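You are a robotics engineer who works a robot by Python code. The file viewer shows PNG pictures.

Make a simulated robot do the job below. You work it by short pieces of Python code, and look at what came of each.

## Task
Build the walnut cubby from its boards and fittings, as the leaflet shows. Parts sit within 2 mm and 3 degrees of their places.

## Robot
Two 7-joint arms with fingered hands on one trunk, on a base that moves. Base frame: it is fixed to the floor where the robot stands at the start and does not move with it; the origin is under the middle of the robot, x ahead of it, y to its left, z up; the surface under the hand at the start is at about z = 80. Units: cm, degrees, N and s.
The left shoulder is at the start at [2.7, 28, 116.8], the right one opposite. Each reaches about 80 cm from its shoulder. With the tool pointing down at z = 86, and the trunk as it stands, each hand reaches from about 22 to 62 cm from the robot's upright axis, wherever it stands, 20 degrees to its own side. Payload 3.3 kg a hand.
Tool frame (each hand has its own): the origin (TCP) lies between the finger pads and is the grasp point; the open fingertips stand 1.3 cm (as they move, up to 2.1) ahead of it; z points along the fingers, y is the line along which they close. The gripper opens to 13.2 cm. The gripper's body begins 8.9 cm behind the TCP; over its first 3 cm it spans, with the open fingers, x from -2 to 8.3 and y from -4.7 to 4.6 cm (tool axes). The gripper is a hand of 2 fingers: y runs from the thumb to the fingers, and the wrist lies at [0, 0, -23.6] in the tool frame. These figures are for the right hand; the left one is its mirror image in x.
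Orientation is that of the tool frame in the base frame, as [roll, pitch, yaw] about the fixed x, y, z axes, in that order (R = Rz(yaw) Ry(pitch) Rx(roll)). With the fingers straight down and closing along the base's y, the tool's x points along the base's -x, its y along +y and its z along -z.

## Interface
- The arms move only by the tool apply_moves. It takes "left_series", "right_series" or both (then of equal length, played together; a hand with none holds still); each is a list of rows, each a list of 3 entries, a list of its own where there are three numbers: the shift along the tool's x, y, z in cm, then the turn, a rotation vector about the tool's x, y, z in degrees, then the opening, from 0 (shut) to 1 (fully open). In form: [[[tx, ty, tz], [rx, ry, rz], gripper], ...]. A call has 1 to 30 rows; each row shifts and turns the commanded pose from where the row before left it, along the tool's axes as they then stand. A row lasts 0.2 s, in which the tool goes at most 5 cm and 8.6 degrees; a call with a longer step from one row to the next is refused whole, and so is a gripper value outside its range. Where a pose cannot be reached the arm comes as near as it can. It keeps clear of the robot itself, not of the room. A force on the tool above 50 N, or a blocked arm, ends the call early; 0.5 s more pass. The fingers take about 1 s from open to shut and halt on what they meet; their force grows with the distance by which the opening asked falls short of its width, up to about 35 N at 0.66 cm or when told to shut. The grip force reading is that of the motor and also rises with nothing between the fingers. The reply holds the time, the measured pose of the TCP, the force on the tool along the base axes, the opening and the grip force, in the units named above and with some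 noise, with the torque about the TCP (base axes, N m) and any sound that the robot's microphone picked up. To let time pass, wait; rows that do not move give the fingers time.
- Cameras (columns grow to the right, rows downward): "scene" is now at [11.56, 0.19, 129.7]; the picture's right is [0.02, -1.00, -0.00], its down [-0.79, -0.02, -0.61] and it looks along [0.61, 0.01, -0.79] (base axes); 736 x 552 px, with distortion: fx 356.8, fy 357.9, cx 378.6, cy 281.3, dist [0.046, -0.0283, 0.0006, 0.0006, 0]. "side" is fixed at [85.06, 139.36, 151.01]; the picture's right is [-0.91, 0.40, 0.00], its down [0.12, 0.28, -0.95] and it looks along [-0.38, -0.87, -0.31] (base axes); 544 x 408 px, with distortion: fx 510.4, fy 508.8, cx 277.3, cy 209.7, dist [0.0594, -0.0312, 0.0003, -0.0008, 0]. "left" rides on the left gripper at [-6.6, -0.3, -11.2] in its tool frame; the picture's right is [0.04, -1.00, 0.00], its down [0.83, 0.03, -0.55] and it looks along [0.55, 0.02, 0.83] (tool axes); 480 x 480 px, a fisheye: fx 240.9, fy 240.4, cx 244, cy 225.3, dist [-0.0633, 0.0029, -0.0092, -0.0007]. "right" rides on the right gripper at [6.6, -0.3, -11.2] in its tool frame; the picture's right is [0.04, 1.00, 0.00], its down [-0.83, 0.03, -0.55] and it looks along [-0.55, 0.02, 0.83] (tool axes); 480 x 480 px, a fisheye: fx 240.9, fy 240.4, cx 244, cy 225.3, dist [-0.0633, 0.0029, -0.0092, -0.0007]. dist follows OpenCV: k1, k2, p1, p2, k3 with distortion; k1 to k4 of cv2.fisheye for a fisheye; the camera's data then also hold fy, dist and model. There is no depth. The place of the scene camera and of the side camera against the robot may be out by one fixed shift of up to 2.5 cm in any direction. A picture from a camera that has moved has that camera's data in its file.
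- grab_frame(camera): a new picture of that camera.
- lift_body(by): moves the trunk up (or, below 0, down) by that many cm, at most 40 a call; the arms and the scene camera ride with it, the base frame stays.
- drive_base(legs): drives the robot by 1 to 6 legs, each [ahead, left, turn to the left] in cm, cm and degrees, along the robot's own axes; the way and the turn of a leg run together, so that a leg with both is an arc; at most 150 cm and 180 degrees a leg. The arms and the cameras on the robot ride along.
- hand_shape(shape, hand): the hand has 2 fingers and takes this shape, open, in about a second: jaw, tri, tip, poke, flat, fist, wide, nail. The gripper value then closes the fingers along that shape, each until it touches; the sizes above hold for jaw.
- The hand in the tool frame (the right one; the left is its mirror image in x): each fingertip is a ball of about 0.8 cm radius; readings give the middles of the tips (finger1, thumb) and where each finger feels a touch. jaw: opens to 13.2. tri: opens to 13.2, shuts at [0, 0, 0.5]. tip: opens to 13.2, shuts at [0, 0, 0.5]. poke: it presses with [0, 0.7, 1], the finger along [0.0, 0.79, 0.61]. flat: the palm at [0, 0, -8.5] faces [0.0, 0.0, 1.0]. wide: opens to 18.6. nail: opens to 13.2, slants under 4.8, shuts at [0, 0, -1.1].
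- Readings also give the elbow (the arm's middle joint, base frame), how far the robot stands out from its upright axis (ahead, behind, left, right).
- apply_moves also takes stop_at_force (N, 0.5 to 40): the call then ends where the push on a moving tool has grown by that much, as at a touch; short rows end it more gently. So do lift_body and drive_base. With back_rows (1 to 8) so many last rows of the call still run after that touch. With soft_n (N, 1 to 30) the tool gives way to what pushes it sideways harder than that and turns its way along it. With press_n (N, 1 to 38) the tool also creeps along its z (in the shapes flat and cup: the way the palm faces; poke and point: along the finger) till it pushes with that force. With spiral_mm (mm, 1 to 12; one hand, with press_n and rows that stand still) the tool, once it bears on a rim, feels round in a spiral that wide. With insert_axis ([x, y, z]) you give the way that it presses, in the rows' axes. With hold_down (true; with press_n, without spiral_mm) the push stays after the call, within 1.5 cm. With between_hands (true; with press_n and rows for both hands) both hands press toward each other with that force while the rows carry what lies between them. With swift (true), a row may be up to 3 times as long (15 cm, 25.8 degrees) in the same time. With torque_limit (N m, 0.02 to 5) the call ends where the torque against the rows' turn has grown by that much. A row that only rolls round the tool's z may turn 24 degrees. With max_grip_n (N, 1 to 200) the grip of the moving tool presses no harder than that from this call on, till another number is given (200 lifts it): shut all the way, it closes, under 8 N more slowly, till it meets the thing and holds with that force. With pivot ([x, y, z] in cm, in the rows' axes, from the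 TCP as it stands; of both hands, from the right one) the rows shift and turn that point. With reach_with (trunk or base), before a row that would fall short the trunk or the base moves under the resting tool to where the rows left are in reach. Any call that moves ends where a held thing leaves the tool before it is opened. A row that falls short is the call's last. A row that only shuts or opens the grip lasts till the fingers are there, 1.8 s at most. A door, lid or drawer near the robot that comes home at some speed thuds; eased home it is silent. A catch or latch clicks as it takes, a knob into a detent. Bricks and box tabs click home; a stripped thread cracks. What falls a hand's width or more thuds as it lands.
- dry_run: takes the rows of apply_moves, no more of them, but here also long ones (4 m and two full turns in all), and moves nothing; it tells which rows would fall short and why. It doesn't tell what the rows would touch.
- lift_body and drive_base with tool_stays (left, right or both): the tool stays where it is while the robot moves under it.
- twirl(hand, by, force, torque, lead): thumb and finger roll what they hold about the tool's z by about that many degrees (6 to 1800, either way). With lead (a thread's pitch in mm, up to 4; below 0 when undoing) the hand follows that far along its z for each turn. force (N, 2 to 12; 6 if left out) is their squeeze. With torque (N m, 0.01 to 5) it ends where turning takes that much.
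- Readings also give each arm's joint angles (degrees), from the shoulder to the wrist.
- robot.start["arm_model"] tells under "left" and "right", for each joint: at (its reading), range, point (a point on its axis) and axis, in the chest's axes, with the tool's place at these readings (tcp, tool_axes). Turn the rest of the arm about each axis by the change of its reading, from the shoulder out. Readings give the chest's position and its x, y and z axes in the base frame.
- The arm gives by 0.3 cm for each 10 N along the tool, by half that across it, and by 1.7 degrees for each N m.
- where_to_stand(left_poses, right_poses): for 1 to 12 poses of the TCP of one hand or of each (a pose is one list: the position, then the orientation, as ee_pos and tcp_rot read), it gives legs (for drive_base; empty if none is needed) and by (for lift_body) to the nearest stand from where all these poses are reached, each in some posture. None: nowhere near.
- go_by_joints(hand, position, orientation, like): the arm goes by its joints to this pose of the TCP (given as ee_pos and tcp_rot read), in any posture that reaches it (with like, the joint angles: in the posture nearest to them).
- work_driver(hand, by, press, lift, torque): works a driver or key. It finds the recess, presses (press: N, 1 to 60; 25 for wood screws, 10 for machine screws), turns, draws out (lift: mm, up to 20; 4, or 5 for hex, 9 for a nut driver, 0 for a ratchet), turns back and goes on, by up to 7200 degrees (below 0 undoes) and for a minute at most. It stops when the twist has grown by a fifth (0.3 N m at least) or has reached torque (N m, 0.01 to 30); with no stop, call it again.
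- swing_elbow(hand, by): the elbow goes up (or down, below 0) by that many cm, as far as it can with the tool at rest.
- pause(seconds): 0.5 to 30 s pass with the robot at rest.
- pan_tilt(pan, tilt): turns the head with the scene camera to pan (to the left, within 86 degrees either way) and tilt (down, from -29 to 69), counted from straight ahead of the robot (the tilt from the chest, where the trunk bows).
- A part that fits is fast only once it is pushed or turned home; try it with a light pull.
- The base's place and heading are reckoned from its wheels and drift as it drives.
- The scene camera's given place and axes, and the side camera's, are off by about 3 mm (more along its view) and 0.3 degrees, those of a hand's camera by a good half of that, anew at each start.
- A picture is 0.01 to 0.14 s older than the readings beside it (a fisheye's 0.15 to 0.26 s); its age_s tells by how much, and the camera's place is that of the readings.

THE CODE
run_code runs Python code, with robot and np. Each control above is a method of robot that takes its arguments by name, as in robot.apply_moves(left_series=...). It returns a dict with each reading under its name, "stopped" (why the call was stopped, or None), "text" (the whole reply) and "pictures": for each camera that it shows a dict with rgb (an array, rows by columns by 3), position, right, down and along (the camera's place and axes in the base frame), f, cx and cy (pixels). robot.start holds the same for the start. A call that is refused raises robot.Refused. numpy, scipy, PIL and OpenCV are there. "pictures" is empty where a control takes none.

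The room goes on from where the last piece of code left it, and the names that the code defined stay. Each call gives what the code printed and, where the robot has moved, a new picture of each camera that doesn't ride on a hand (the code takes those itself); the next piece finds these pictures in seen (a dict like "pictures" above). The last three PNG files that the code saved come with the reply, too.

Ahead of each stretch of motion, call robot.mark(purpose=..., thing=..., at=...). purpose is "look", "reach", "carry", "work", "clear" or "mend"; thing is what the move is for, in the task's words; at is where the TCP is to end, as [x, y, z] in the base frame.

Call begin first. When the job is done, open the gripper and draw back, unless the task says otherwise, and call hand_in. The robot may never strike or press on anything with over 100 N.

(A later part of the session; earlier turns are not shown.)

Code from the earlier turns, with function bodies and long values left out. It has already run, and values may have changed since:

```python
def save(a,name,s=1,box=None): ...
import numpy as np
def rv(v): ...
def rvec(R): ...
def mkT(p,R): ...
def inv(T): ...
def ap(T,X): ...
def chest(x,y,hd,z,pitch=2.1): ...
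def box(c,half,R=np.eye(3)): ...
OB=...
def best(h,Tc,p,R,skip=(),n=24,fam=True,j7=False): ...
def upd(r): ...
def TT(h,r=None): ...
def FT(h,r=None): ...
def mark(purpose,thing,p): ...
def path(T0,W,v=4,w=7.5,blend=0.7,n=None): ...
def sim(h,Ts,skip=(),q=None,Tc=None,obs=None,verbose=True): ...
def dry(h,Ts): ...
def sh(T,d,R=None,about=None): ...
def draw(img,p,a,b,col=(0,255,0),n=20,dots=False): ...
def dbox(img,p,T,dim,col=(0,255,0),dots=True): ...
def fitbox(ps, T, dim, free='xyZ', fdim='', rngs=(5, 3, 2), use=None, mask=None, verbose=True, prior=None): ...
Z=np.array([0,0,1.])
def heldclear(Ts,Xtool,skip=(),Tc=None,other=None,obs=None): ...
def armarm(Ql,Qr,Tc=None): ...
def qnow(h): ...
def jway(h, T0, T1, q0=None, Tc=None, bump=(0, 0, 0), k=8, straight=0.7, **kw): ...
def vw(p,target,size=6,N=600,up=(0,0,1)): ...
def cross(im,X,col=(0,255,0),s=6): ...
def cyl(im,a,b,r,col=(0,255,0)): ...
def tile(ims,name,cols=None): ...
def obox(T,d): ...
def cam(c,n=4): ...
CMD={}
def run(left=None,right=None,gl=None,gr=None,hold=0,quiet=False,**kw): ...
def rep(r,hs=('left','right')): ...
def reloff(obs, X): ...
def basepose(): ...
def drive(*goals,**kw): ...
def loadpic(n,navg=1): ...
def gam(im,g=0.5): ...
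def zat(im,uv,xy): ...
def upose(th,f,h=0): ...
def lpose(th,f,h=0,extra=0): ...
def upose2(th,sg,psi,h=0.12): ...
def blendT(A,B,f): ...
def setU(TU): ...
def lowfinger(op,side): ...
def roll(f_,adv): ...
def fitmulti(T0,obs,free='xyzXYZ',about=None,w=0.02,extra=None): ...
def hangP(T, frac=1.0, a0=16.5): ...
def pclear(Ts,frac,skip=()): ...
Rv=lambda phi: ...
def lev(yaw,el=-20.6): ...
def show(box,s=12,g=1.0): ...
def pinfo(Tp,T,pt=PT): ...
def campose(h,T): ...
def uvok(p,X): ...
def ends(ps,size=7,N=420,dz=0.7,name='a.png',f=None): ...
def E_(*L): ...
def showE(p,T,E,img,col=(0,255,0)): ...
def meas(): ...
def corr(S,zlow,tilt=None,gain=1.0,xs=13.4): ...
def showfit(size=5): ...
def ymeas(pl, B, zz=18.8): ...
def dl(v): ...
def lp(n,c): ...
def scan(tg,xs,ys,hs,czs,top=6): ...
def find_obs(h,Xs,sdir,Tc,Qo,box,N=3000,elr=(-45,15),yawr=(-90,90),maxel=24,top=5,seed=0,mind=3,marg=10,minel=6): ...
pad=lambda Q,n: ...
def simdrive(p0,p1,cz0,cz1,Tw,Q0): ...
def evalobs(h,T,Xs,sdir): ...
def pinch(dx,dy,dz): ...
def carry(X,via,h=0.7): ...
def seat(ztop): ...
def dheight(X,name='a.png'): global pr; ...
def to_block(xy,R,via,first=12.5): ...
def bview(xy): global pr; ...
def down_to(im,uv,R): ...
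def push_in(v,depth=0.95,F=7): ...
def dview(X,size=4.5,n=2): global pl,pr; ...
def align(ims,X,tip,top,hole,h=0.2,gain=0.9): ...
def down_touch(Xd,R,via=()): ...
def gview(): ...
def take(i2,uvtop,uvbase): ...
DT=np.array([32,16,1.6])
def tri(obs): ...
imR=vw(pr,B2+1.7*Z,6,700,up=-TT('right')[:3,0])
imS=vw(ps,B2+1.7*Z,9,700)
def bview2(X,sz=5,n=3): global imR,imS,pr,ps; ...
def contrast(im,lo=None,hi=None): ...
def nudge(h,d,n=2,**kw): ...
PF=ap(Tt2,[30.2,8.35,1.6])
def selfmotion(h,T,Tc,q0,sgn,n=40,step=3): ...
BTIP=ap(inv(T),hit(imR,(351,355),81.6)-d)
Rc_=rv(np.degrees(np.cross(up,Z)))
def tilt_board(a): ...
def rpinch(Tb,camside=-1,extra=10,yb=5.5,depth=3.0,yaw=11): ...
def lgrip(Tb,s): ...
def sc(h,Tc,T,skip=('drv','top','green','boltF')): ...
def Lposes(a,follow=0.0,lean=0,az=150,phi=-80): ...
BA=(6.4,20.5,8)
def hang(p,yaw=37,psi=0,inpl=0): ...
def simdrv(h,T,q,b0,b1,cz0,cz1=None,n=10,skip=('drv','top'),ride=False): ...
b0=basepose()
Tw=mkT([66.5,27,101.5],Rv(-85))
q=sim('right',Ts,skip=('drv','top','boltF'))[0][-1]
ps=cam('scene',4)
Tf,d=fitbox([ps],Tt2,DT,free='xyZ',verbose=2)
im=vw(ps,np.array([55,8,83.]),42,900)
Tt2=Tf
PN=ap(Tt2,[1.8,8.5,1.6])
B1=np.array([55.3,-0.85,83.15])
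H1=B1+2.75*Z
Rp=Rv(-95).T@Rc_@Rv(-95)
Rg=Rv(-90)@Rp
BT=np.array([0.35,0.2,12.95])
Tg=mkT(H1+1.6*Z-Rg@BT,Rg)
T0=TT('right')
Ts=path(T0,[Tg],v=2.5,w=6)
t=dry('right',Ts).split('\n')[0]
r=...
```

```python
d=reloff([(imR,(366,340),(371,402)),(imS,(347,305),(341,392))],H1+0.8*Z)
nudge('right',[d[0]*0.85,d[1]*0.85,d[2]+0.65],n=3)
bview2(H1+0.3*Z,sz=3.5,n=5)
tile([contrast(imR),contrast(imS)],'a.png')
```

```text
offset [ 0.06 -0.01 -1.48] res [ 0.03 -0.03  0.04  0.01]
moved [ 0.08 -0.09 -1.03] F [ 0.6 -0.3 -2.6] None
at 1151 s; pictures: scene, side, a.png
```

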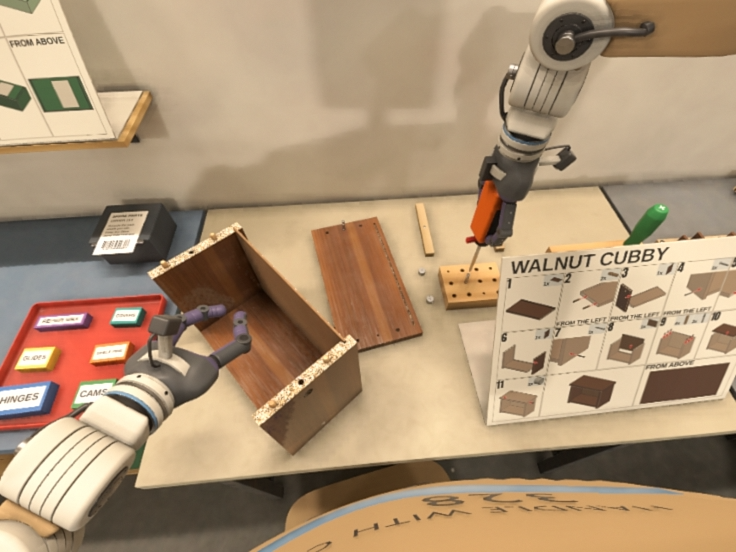

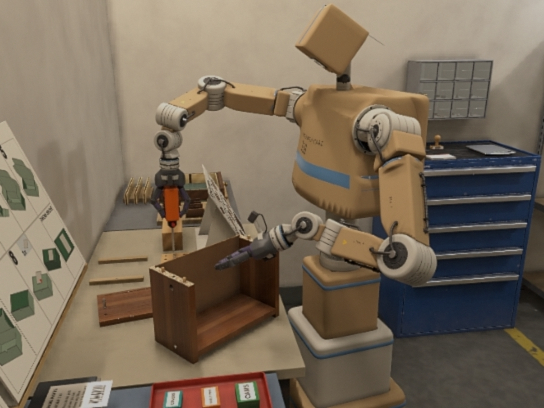

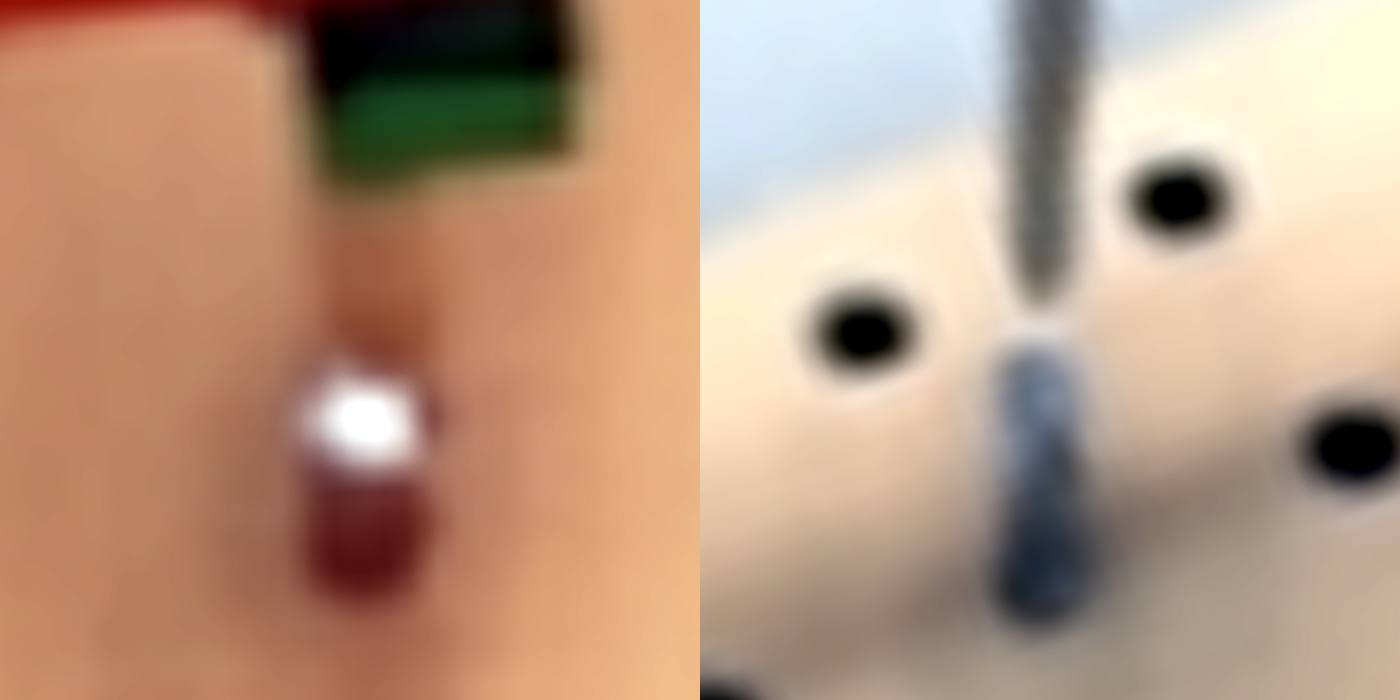

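```python
T0=TT('right');mark("reach","second bolt",T0[:3,3]+[0,0,1.2])
r=upd(robot.work_driver(hand='right',by=360,press=5,lift=20));CMD.clear();rep(r,'right')
bview2(H1+0.3*Z,sz=7,n=4)
tile([contrast(imR),contrast(imS)],'a.png')
```

```text
t 1180.7 stopped: None chest z 131.23 {'left_mean force': [0.09, 0.17, -0.04], 'right_mean force': [-0.17, 0.21, -2.96], 'right_touch': [[-0.09, 2.22, 0.43], [0.11, -2.13, 0.3]], 'turned': 0.0}
  right p [ 55.17  -1.65 100.73] z [0.044, 0.055, -0.997] y [-0.999, 0.009, -0.044] F [ 0.  -0.6 -3.3] M [ 0.04  0.02 -0.02] open 4.05 gf 34.8 tips [[-0.07, 2.57, 0.38], [-0.02, -2.57, 0.33]] q [104, 34, -114, 85, -70, 12, -30]
at 1181 s; pictures: scene, side, a.png
```

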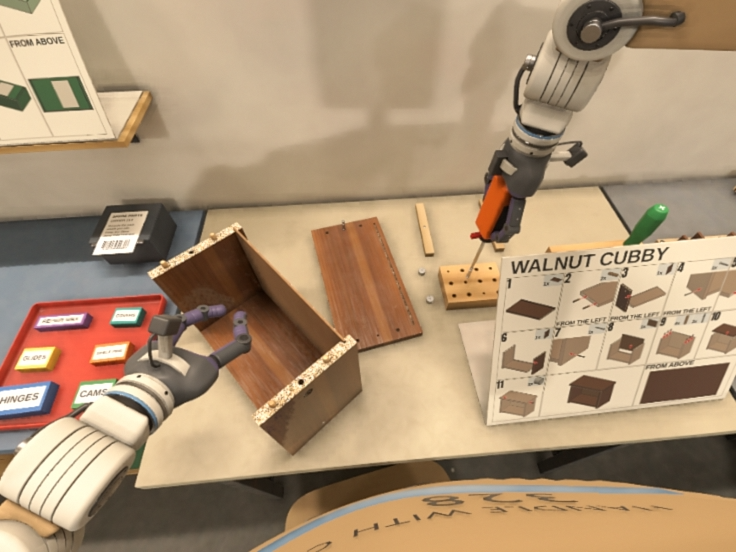

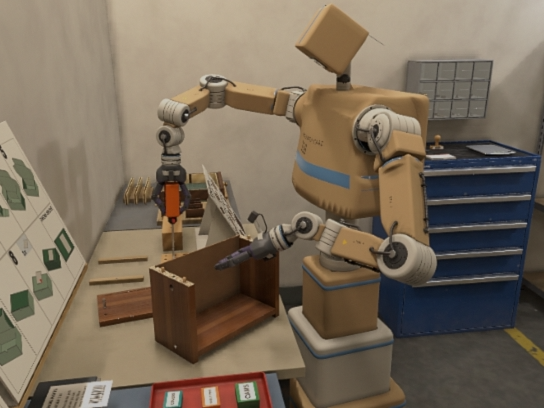

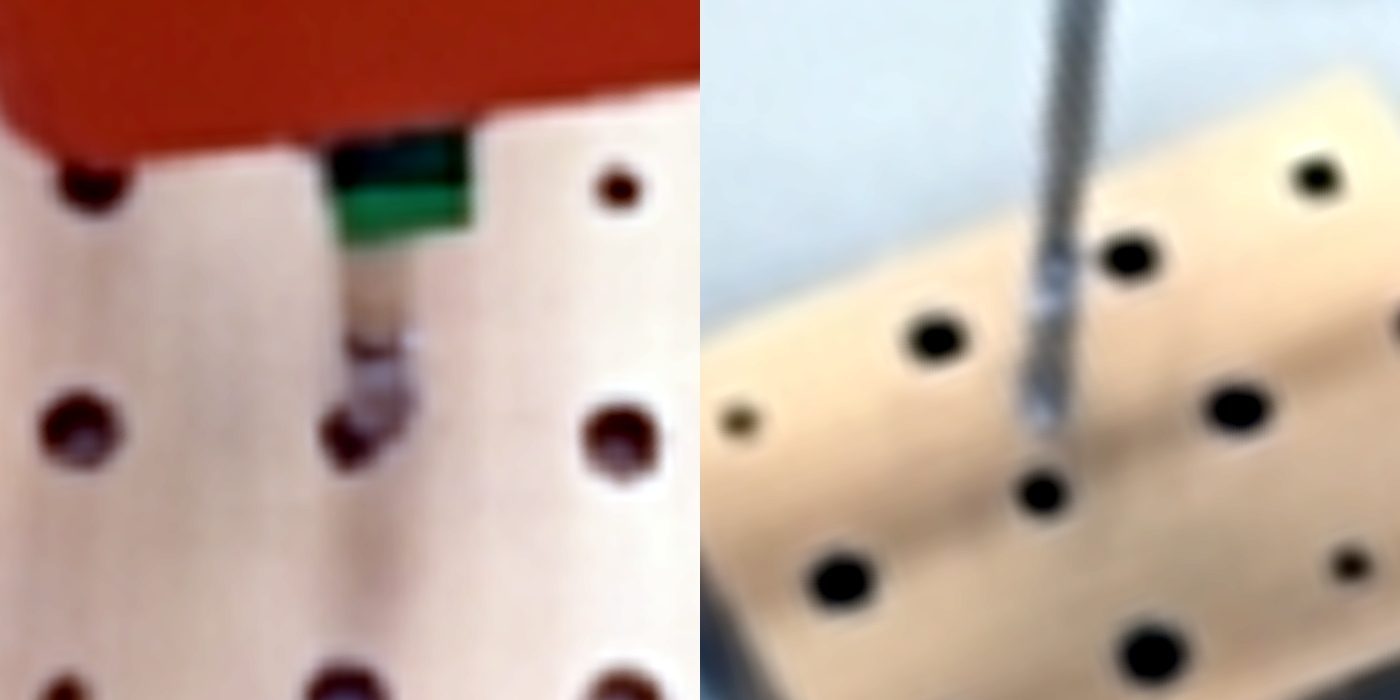

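```python
T0=TT('right');Rg=Rv(-90)@rv(rvec(Rp)*0.75);Tg=mkT(PN+1.4*Z-Rg@BTIP,Rg)
W=[sh(T0,[-1,2.5,0.8]),sh(Tg,[1,-2,1.2]),Tg]
Ts=path(T0,W,v=2.5,w=5,blend=0.6);Q,E,c=sim('right',Ts,skip=('drv','top'));heldclear(Ts,np.array([BTIP,[0,0,9],[0,0,3]]),skip=('drv','bolt1'));armarm(qnow('left')[None].repeat(len(Q),0),Q);t=dry('right',Ts+[sh(Tg,[0,0,-3])]).split('\n')[0];print(t)
if 'short' not in t:
    mark("carry","second bolt",Tg[:3,3]);r=run(right=Ts,hold=2)
    bview2(PN+0.8*Z,sz=5,n=5)
    tile([gam(imR,0.7),gam(imS,0.7)],'a.png')
```

```text
sim right n 11 err 0.0@8 clear 2.7 leaf@2 margin 10 j5@8 qend [  99.    3. -107.   84.  -73.   10.   -1.]
held {'table': (3.0, 10), 'block': (1.1, 0), 'top': (1.4, 10), 'cam2': (3.4, 4)}
arm-arm 16.4@10
every row is in reach
t 1184.1 stopped: None chest z 131.62 {'left_mean force': [0.07, -0.06, 0.24], 'right_mean force': [-0.18, 0.02, -3.31], 'right_touch': [[-0.05, 2.21, 0.41], [0.08, -2.13, 0.22]]}
  right p [46.06 18.48 99.7 ] z [0.016, 0.024, -1.0] y [-1.0, -0.001, -0.016] F [-0.7 -0.5 -3.8] M [ 0.01 -0.01  0.02] open 4.02 gf 34.9 tips [[-0.07, 2.57, 0.38], [-0.02, -2.57, 0.33]] q [100, 3, -108, 86, -72, 10, 1]
at 1184 s; pictures: scene, side, a.png
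```

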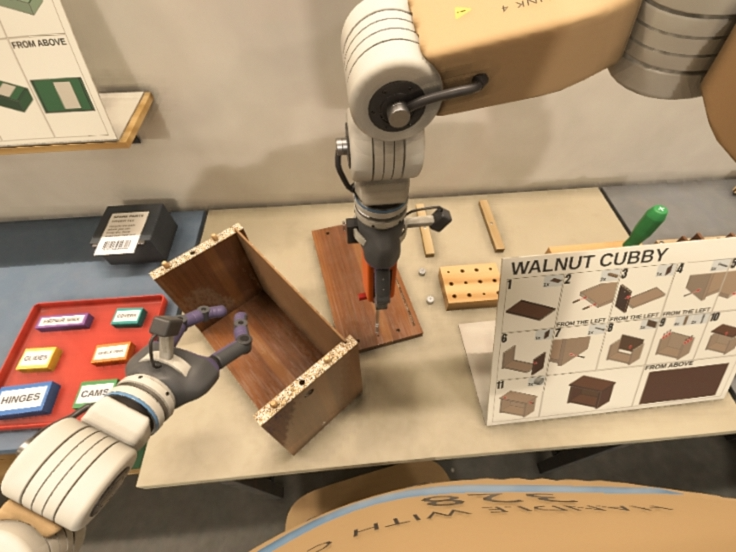

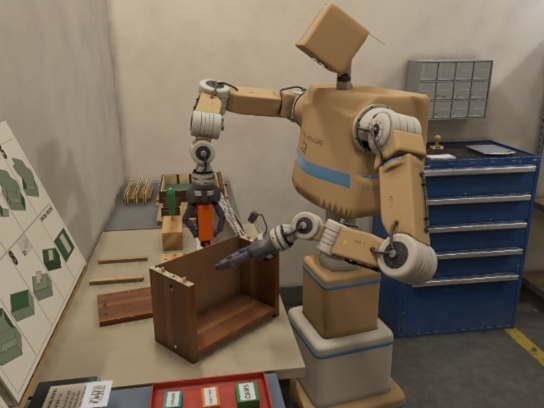

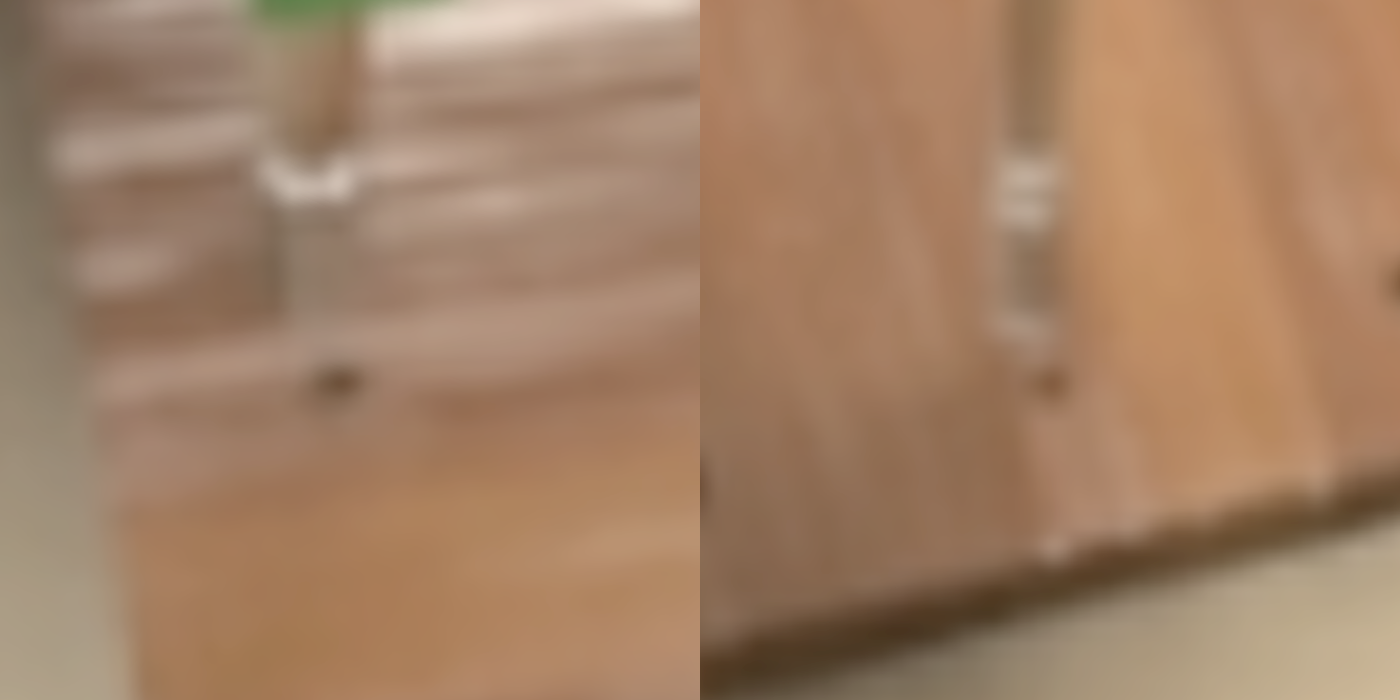

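```python
def blueness(im):
    a=im['rgb'].astype(float);v=a[...,2]/(a[...,0]+1);lo,hi=np.percentile(v,[1,99.8]);g=np.clip((v-lo)/(hi-lo),0,1);L=a.sum(2);L=(L-L.min())/(L.max()-L.min())
    q=dict(im);q['rgb']=(np.stack([L,0.5*L+0.5*g,g],2)*255).astype(np.uint8);return q
bview2(PN+0.5*Z,sz=3,n=10)
ims=[blueness(imR),blueness(imS)]
for im in ims: cross(im,ap(TT('right'),BTIP),(255,255,255));cross(im,PN,(0,255,0))
tile(ims,'a.png')
```

```text
at 1184 s; pictures: a.png
```

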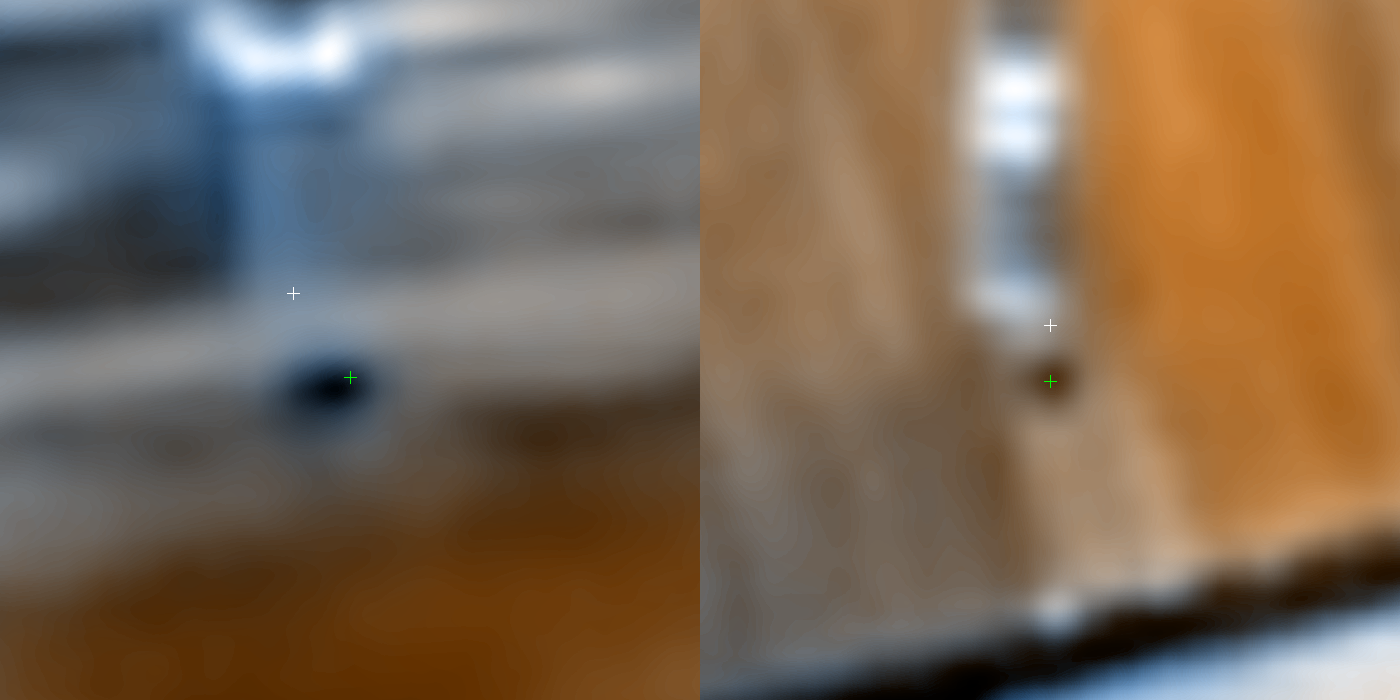

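```python
nudge('right',[0.08,-0.17,-0.8],n=3)
bview2(PN+0.5*Z,sz=3,n=10)
ims=[blueness(imR),blueness(imS)]
for im in ims: cross(im,ap(TT('right'),BTIP),(255,255,255));cross(im,PN,(0,255,0))
tile(ims,'a.png')
```

```text
moved [ 0.17 -0.15 -0.87] F [-0.2 -0.2 -2.4] None
at 1185 s; pictures: scene, side, a.png
```

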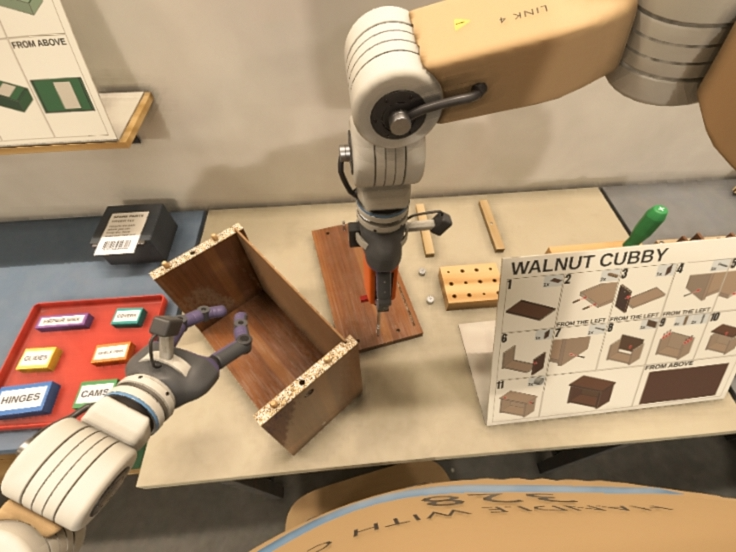

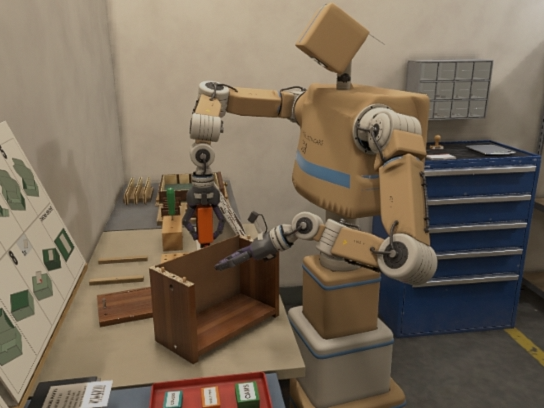

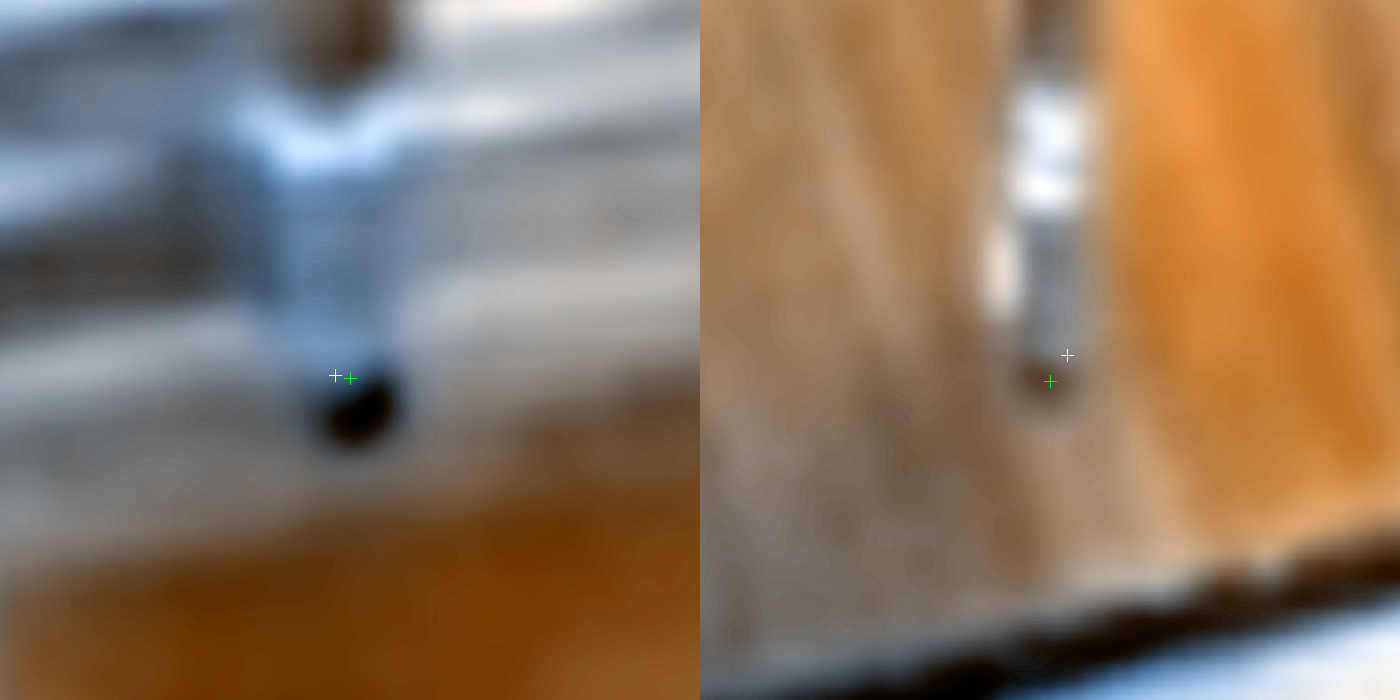

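```python
T0=TT('right');mark("work","second bolt",T0[:3,3]+[0,0,-1.3])
r=upd(robot.work_driver(hand='right',by=7200,press=25,lift=15));CMD.clear();rep(r,'right');print(TT('right')[:3,3]-T0[:3,3])
bview2(PN+1.8*Z,sz=8,n=4)
tile([gam(imR,0.7),gam(imS,0.7)],'a.png')
Tf,d=fitbox([ps],Tt2,DT,free='xyZ',verbose=2)
```

```text
t 1222.8 stopped: the driver has come to a stand: the screw is home, or wants a harder push chest z 131.61 {'right_touch': [[-0.08, 2.13, 0.35], [0.11, -2.08, 0.26]], 'turned': 0.0}
  right p [46.31 18.1  97.17] z [0.016, 0.044, -0.999] y [-0.999, -0.031, -0.017] F [-0.5 -1.  -2.9] M [0.   0.03 0.02] open 4.02 gf 35.1 tips [[-0.07, 2.57, 0.38], [-0.02, -2.57, 0.33]] q [96, 5, -109, 86, -69, 6, -2]
[ 0.08 -0.23 -1.66]
fit c [60.38 20.25 80.8 ] o [45.95  9.68 80.  ] rpy [0.   0.   9.65] dim [32.  16.   1.6] n 124 mad 0.16
    scene [(1, 36, 0.03), (2, 42, -0.05), (4, 20, -0.14), (7, 23, 0.17)]
at 1223 s; pictures: scene, side, a.png
```

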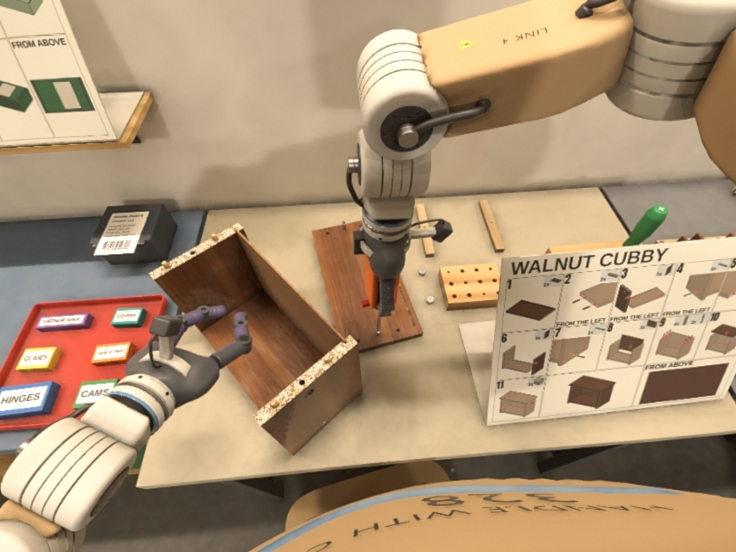

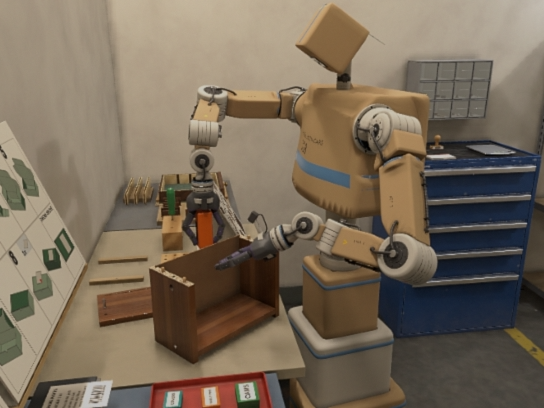

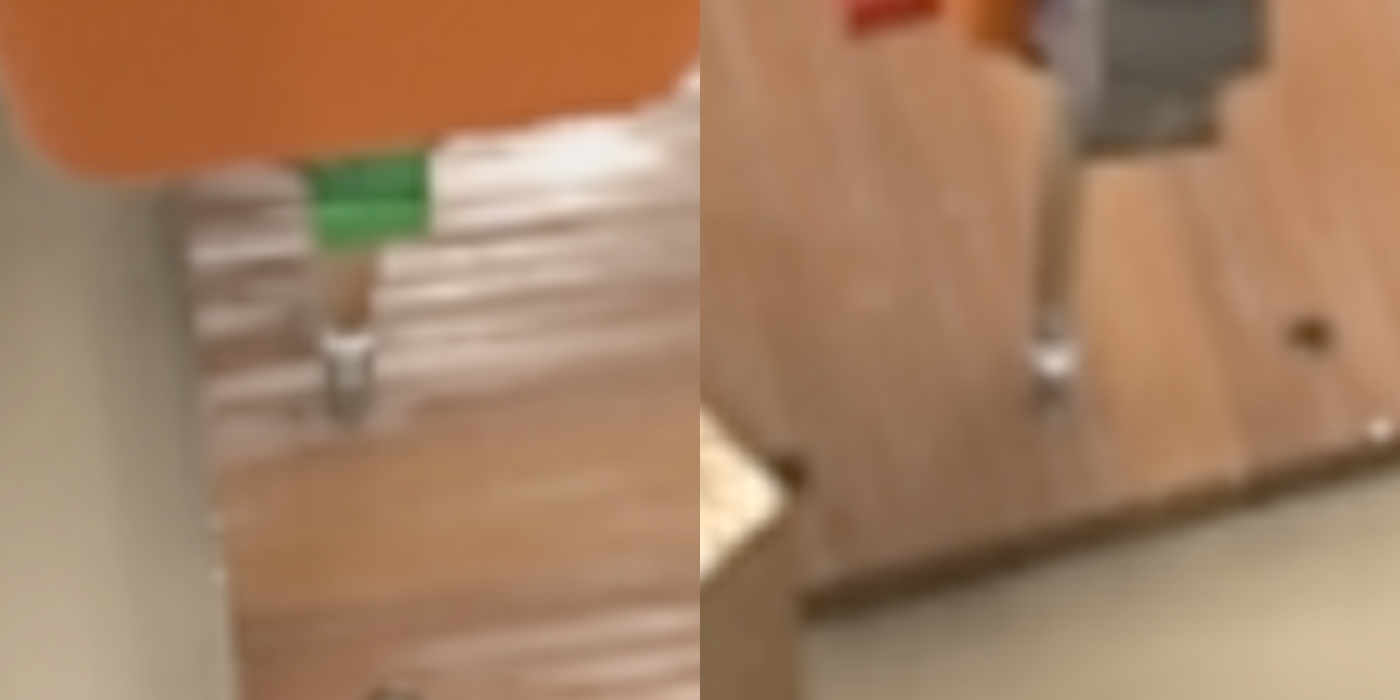

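```python
Tt2=Tf;OB['top']=obox(Tt2,DT);OB['boltN']=box(PN+1.4*Z,[0.35,0.35,1.4]);OB.pop('bolt1',None)
SKB=('drv','top','boltN','boltF')
T0=TT('right');Rg=Rv(-8)@rv(rvec(Rp)*0.75);BT=np.array([0.35,0.2,12.95]);HH=np.array([55.85,-23.65,88.0])
Tg=mkT(HH+1.6*Z-Rg@BT,Rg)
W=[sh(T0,-3.2*T0[:3,2]),mkT([55,8,102.5],Rv(-75)),mkT([57,-10,104],Rv(-40)),sh(Tg,[0,0.5,1.2]),Tg]
TsR=path(T0,W,v=3.5,w=7,blend=0.5);QR,E,c=sim('right',TsR,skip=SKB);heldclear(TsR[2:],np.array([BT,[0,0,9],[0,0,3]]),skip=('drv',));print(dry('right',TsR+[sh(Tg,[0,0,-9])]).split('\n')[0])
BB=(6.4,20.5,-10)
for cz in (131.5,136):
  TcB=chest(*BB,cz)
  for ph in (70,45):
    for ln in (4,8):
      L1,L2=Lposes(14,0,ln,150,ph);o=[best('left',TcB,T[:3,3],T[:3,:3],skip=SKB,j7=True) for T in (sh(L1,[0,0,21]),L1,L2)]
      print(cz,ph,ln,[(int(s),None if q is None else q.round().astype(int).tolist(),None if i is None else i[:2]) for s,q,i in o])
```

```text
sim right n 17 err 0.0@15 clear 5.4 leaf@5 margin 1 j3@15 qend [ 114.   43. -146.   63.  -62.   34. -145.]
held {'holder': (1.6, 14), 'boltN': (5.6, 0)}
every row is in reach
131.5 70 4 [(18, [118, -5, -119, 89, -58, 22, -5], (np.float64(8.9), 'Ur')), (13, [72, -6, -102, 58, -68, -14, -37], (np.float64(3.4), 'Ur')), (18, [89, -5, -113, 70, -65, 2, -23], (np.float64(4.6), 'Ur'))]
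131.5 70 8 [(20, [117, -3, -117, 94, -58, 16, -2], (np.float64(8.4), 'Ur')), (10, [81, -6, -120, 70, -55, -8, -22], (np.float64(2.6), 'Uback')), (15, [89, -2, -111, 77, -64, -5, -20], (np.float64(3.9), 'Uback'))]
131.5 45 4 [(19, [115, -4, -115, 88, -63, 20, -32], (np.float64(8.5), 'Uback')), (14, [74, -6, -107, 59, -66, -10, -59], (np.float64(3.5), 'Ur')), (16, [93, -6, -120, 72, -60, 6, -44], (np.float64(4.4), 'Uback'))]
131.5 45 8 [(21, [115, -2, -114, 94, -62, 14, -29], (np.float64(8.1), 'Uback')), (11, [74, -3, -107, 67, -64, -16, -55], (np.float64(2.9), 'Ur')), (16, [90, -2, -114, 77, -62, -4, -44], (np.float64(4.1), 'Uback'))]
136 70 4 [(17, [110, -5, -119, 87, -59, 16, -7], (np.float64(8.9), 'Ur')), (13, [57, -7, -77, 42, -67, -36, -64], (np.float64(3.4), 'Ur')), (16, [82, -7, -114, 62, -63, -1, -29], (np.float64(4.6), 'Ur'))]
136 70 8 [(20, [109, -3, -117, 92, -59, 9, -4], (np.float64(8.4), 'Ur')), (10, [67, -5, -106, 56, -59, -19, -40], (np.float64(2.6), 'Uback')), (15, [88, -6, -125, 72, -52, -1, -18], (np.float64(3.9), 'Uback'))]
136 45 4 [(18, [108, -4, -115, 86, -63, 14, -34], (np.float64(8.5), 'Uback')), (14, [58, -8, -81, 42, -67, -33, -86], (np.float64(3.5), 'Ur')), (16, [79, -6, -107, 60, -67, -6, -58], (np.float64(4.4), 'Uback'))]
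136 45 8 [(20, [107, -2, -114, 91, -63, 7, -31], (np.float64(8.1), 'Uback')), (11, [75, -10, -126, 60, -49, -6, -50], (np.float64(2.9), 'Ur')), (16, [85, -5, -120, 71, -56, -4, -46], (np.float64(4.1), 'Uback'))]
at 1223 s; pictures: scene, side
```

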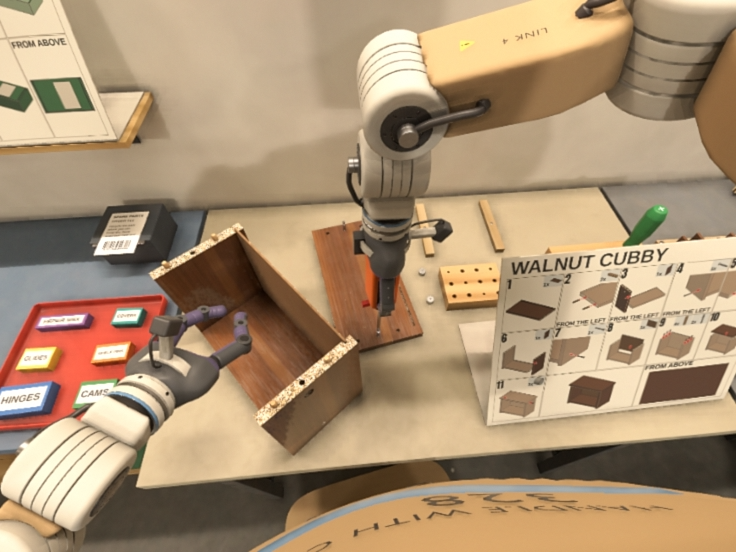

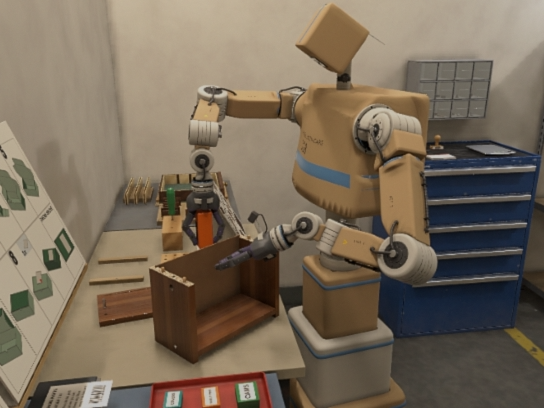

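```python
L1,L2=Lposes(14,0,4,150,60)
bA=basepose();TcA=chest(*bA,131.5);TcB=chest(*BB,131.5)
Lw=TcA@inv(TcB)@sh(L1,[0,0,21.5]);print(Lw[:3,3])
TL0=TT('left');Lup=sh(TL0,[1,0,7])
qup=sim('left',path(TL0,[Lup]))[0][-1]
Wl=[Lup]+jway('left',Lup,Lw,q0=qup,j7=-20,bump=(4,3,2),skip=SKB)
TsL=path(TL0,Wl,v=4,w=8,blend=0.5);QL,E,c=sim('left',TsL,skip=SKB);heldclear(TsL,np.array([[0,2,0.5],[0,-2,0.5]]),skip=SKB);print(dry('left',TsL).split('\n')[0])
n=max(len(TsL),len(TsR));pad=lambda Q,n:np.r_[Q,Q[-1:].repeat(n-len(Q),0)]
armarm(pad(QL,n),pad(QR,n));print(QL[::3].round())
print(np.array([T[:3,3] for T in TsL]).round(1).tolist())
```

```text
[ 44.97  31.32 105.55]
sim left n 4 err 0.0@3 clear 3.5 self@0 margin 5 j4@3 qend [ 28.  47. -66. 139.  14. -62. 125.]
sim left n 35 err 0.0@2 clear 3.6 self@0 margin 6 j4@2 qend [ 110.   -3. -110.   83.  -70.   18.  -23.]
held {'Uback': (4.5, 30)}
every row is in reach
arm-arm 16.9@0
[[  17.   44.  -67.  132.   28.  -51.  110.]
 [  31.   50.  -67.  137.    9.  -54.  123.]
 [  37.   53.  -68.  131.   -1.  -38.  113.]
 [  43.   54.  -69.  125.   -7.  -24.   98.]
 [  50.   53.  -71.  119.  -15.  -11.   82.]
 [  58.   50.  -73.  112.  -23.   -0.   65.]
 [  67.   46.  -77.  106.  -32.    8.   47.]
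 [  76.   41.  -83.  100.  -40.   13.   30.]
 [  85.   34.  -89.   95.  -48.   15.   13.]
 [  94.   25.  -96.   92.  -55.   16.   -1.]
 [ 102.   13. -102.   88.  -62.   16.  -13.]
 [ 109.   -1. -109.   83.  -69.   18.  -22.]]
[[43.6, 39.9, 100.7], [44.1, 39.9, 104.1], [44.7, 39.6, 106.2], [45.1, 39.2, 106.7], [45.6, 38.7, 107.0], [46.1, 38.2, 107.3], [46.5, 37.7, 107.6], [46.8, 37.3, 107.8], [47.1, 36.8, 108.0], [47.4, 36.3, 108.2], [47.6, 35.9, 108.4], [47.7, 35.5, 108.5], [47.8, 35.1, 108.5], [47.9, 34.6, 108.6], [48.0, 34.2, 108.6], [48.0, 33.9, 108.6], [47.9, 33.5, 108.5], [47.8, 33.2, 108.3], [47.8, 32.9, 108.2], [47.7, 32.6, 108.0], [47.5, 32.4, 107.8], [47.4, 32.2, 107.6], [47.2, 32.0, 107.3], [47.1, 31.8, 107.0], [46.9, 31.6, 106.8], [46.7, 31.6, 106.5], [46.6, 31.5, 106.2], [46.4, 31.4, 105.9], [46.2, 31.4, 105.8], [46.0, 31.3, 105.6], [45.8, 31.3, 105.4], [45.6, 31.3, 105.4], [45.3, 31.3, 105.4], [45.1, 31.3, 105.5], [45.0, 31.3, 105.5]]
at 1223 s; pictures: scene, side
```

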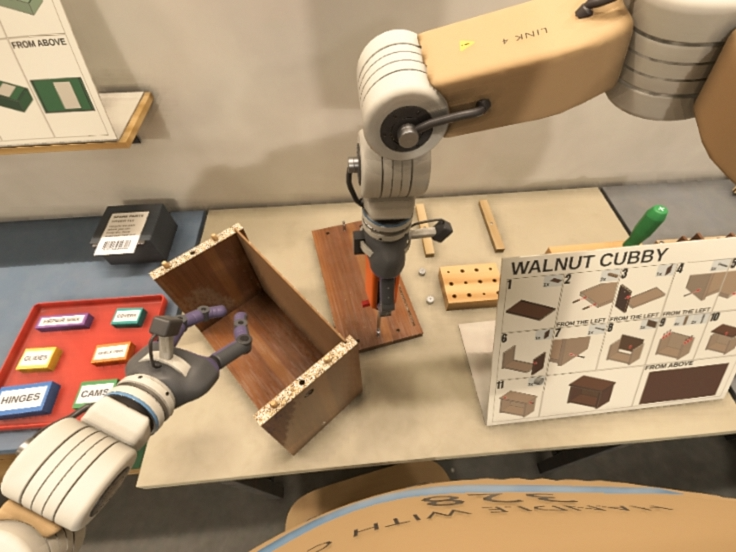

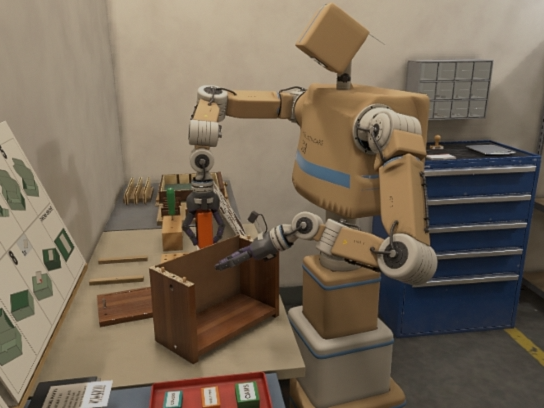

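```python
mark("carry","electric driver back to its holder",Tg[:3,3])
TsR=path(T0,W,v=3.5,w=7,blend=0.5,n=18)
r=run(left=TsL,right=TsR,gl=[0.1]*4+[0.22],hold=1)
pr=cam('right',4);sd=cam('side',6);ps=cam('scene',4)
imR=vw(pr,HH+0.5*Z,6,700,up=-TT('right')[:3,0]);imD=vw(sd,HH+0.5*Z+[-0.5,0,0],12,700)
cross(imR,HH);cross(imR,ap(TT('right'),BT),(255,0,0))
tile([gam(imR,0.7),gam(imD,0.7)],'a.png')
pl=cam('left',4);ims=[vw(pl,PN+1.4*Z,7,700),vw(pl,PF+1.4*Z,7,700)]
for im,P in zip(ims,(PN,PF)): cyl(im,P+[0.7,0.7,0],P+[0.7,0.7,2.75],0.3)
tile([gam(im,0.7) for im in ims],'b.png')
```

```text
t 1231.6 stopped: None chest z 131.71 {'right_touch': [[-0.03, 2.2, 0.32], [0.04, -2.14, 0.32]]}
  left p [ 44.97  31.17 105.58] z [0.069, -0.01, -0.998] y [-0.975, 0.211, -0.07] F [0.  1.3 0.3] M [-0.01 -0.03  0.  ] open 2.88 gf 0.1 tips [[0.06, 2.11, 0.52], [0.01, -2.34, 0.57]] q [110, -2, -108, 85, -71, 17, -22]
  right p [ 55.89 -23.71 102.44] z [-0.022, 0.021, -1.0] y [-0.145, -0.989, -0.017] F [ 0.5  1.2 -2.9] M [0.02 0.01 0.03] open 4.01 gf 35.1 tips [[-0.07, 2.57, 0.38], [-0.02, -2.57, 0.33]] q [112, 46, -137, 62, -69, 29, -149]
at 1232 s; pictures: scene, side, a.png, b.png
```

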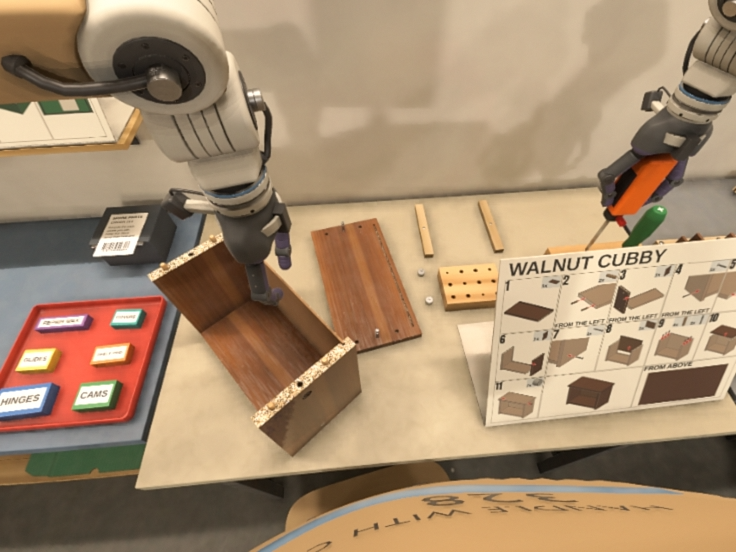

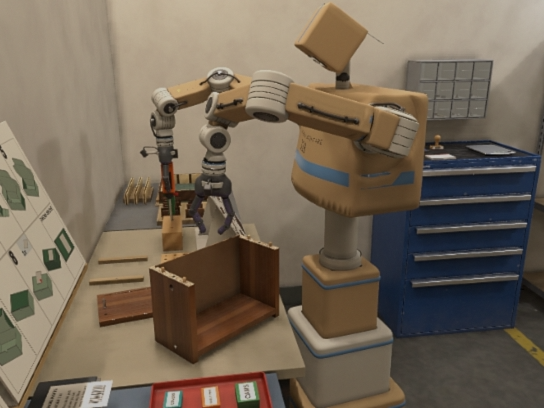

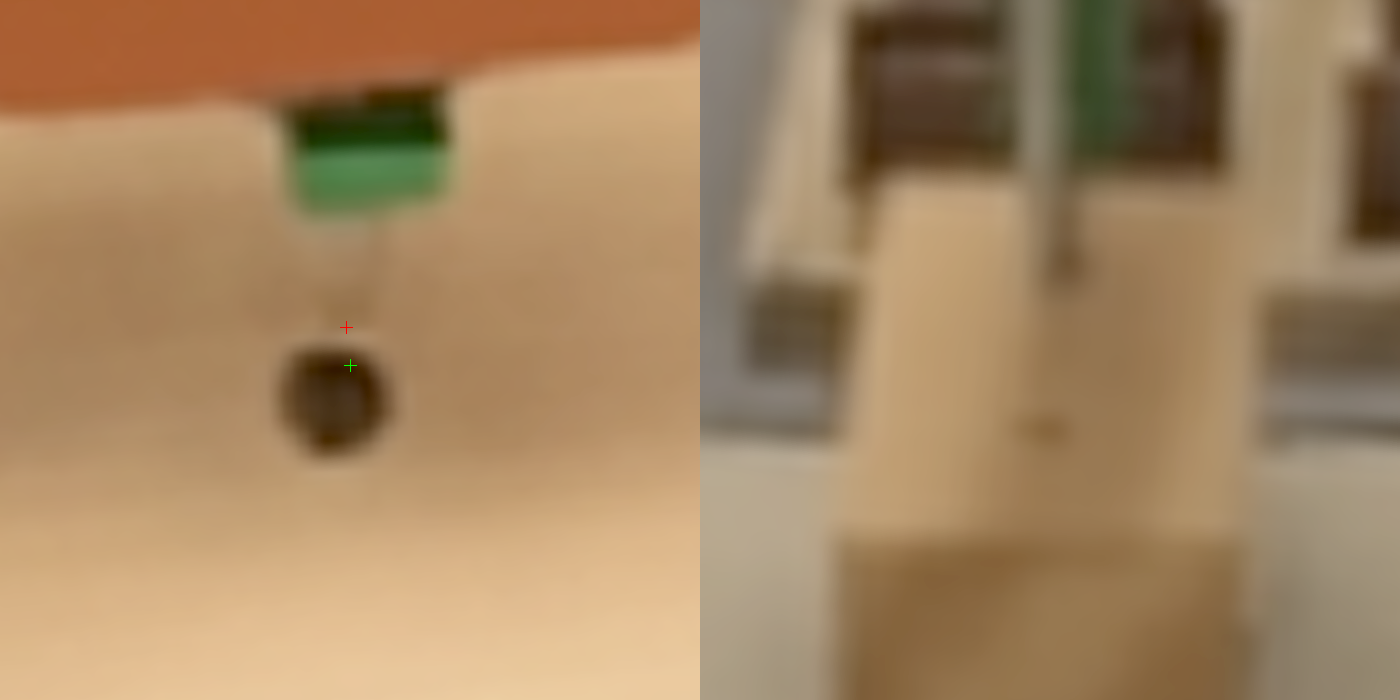

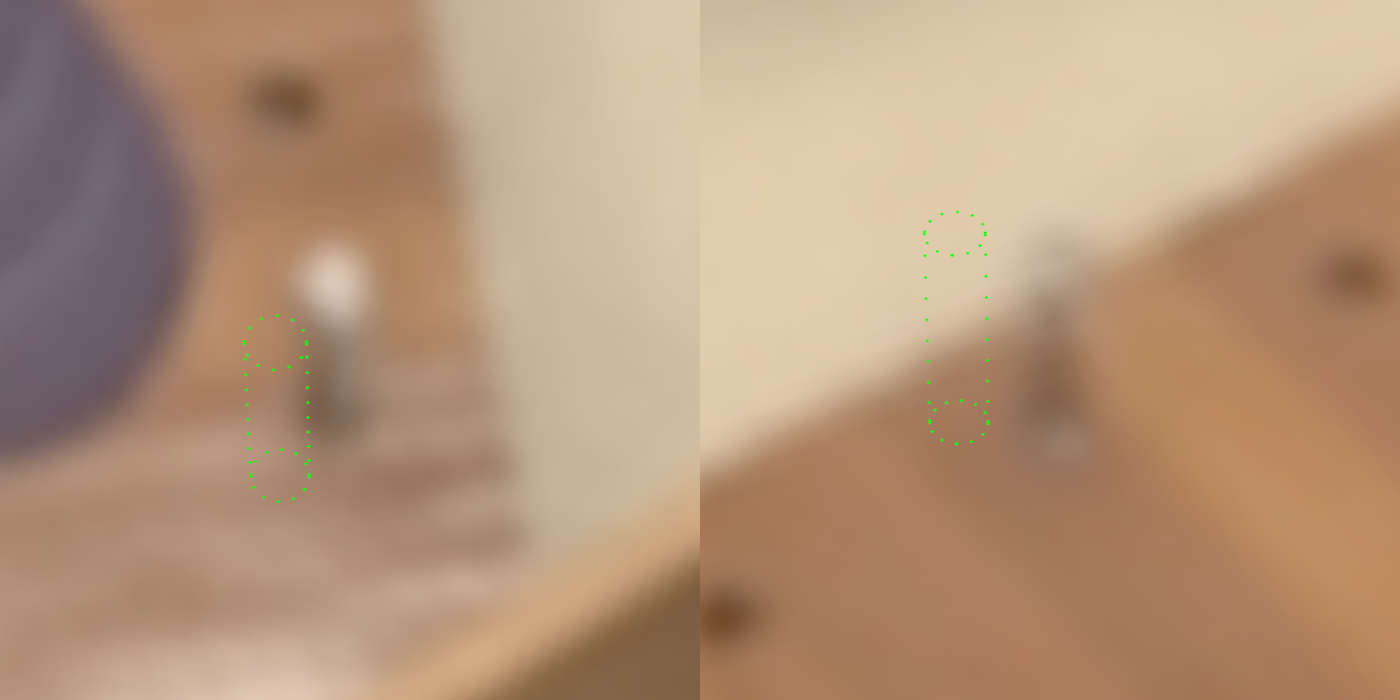

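```python
d=reloff([(imR,(347,324),(335,400)),(imD,(358,295),(343,429))],HH+0.5*Z)
T0=TT('right');W=[sh(T0,[d[0],d[1],-1.0]),sh(T0,[d[0],d[1],-3.5])]
r=run(right=path(T0,W,v=0.6,blend=0.3),stop_at_force=5,quiet=True);print(r['stopped'],TT('right')[:3,3],FT('right')[0].round(1))
if not r['stopped']:
    T0=TT('right');r=run(right=path(T0,[sh(T0,[0,0,92.8-T0[2,3]])],v=0.6),stop_at_force=6)
pr=cam('right',2);save(pr,'a.png')
```

```text
offset [ 0.13 -0.1  -2.43] res [ 0.03  0.14  0.13 -0.04]
None [ 55.94 -23.77  98.99] [-0.2 -0.6  0.9]
t 1234.5 stopped: stopped in row 3 (right hand): the force on the tool changed by as much as was asked; the commanded pose now lies on the row's line, as far along as the tool got chest z 131.55 {'right_touch': [[-0.11, 2.22, 0.42], [0.03, -2.07, 0.25]]}
  right p [ 56.12 -23.8   98.99] z [-0.023, 0.023, -0.999] y [-0.143, -0.99, -0.019] F [-0.6 -0.5 -3.3] M [-0.   -0.03 -0.01] open 4.04 gf 35.4 tips [[-0.07, 2.57, 0.38], [0.02, -2.53, 0.28]] q [105, 46, -133, 60, -67, 26, -150]
at 1234 s; pictures: scene, side, a.png
```

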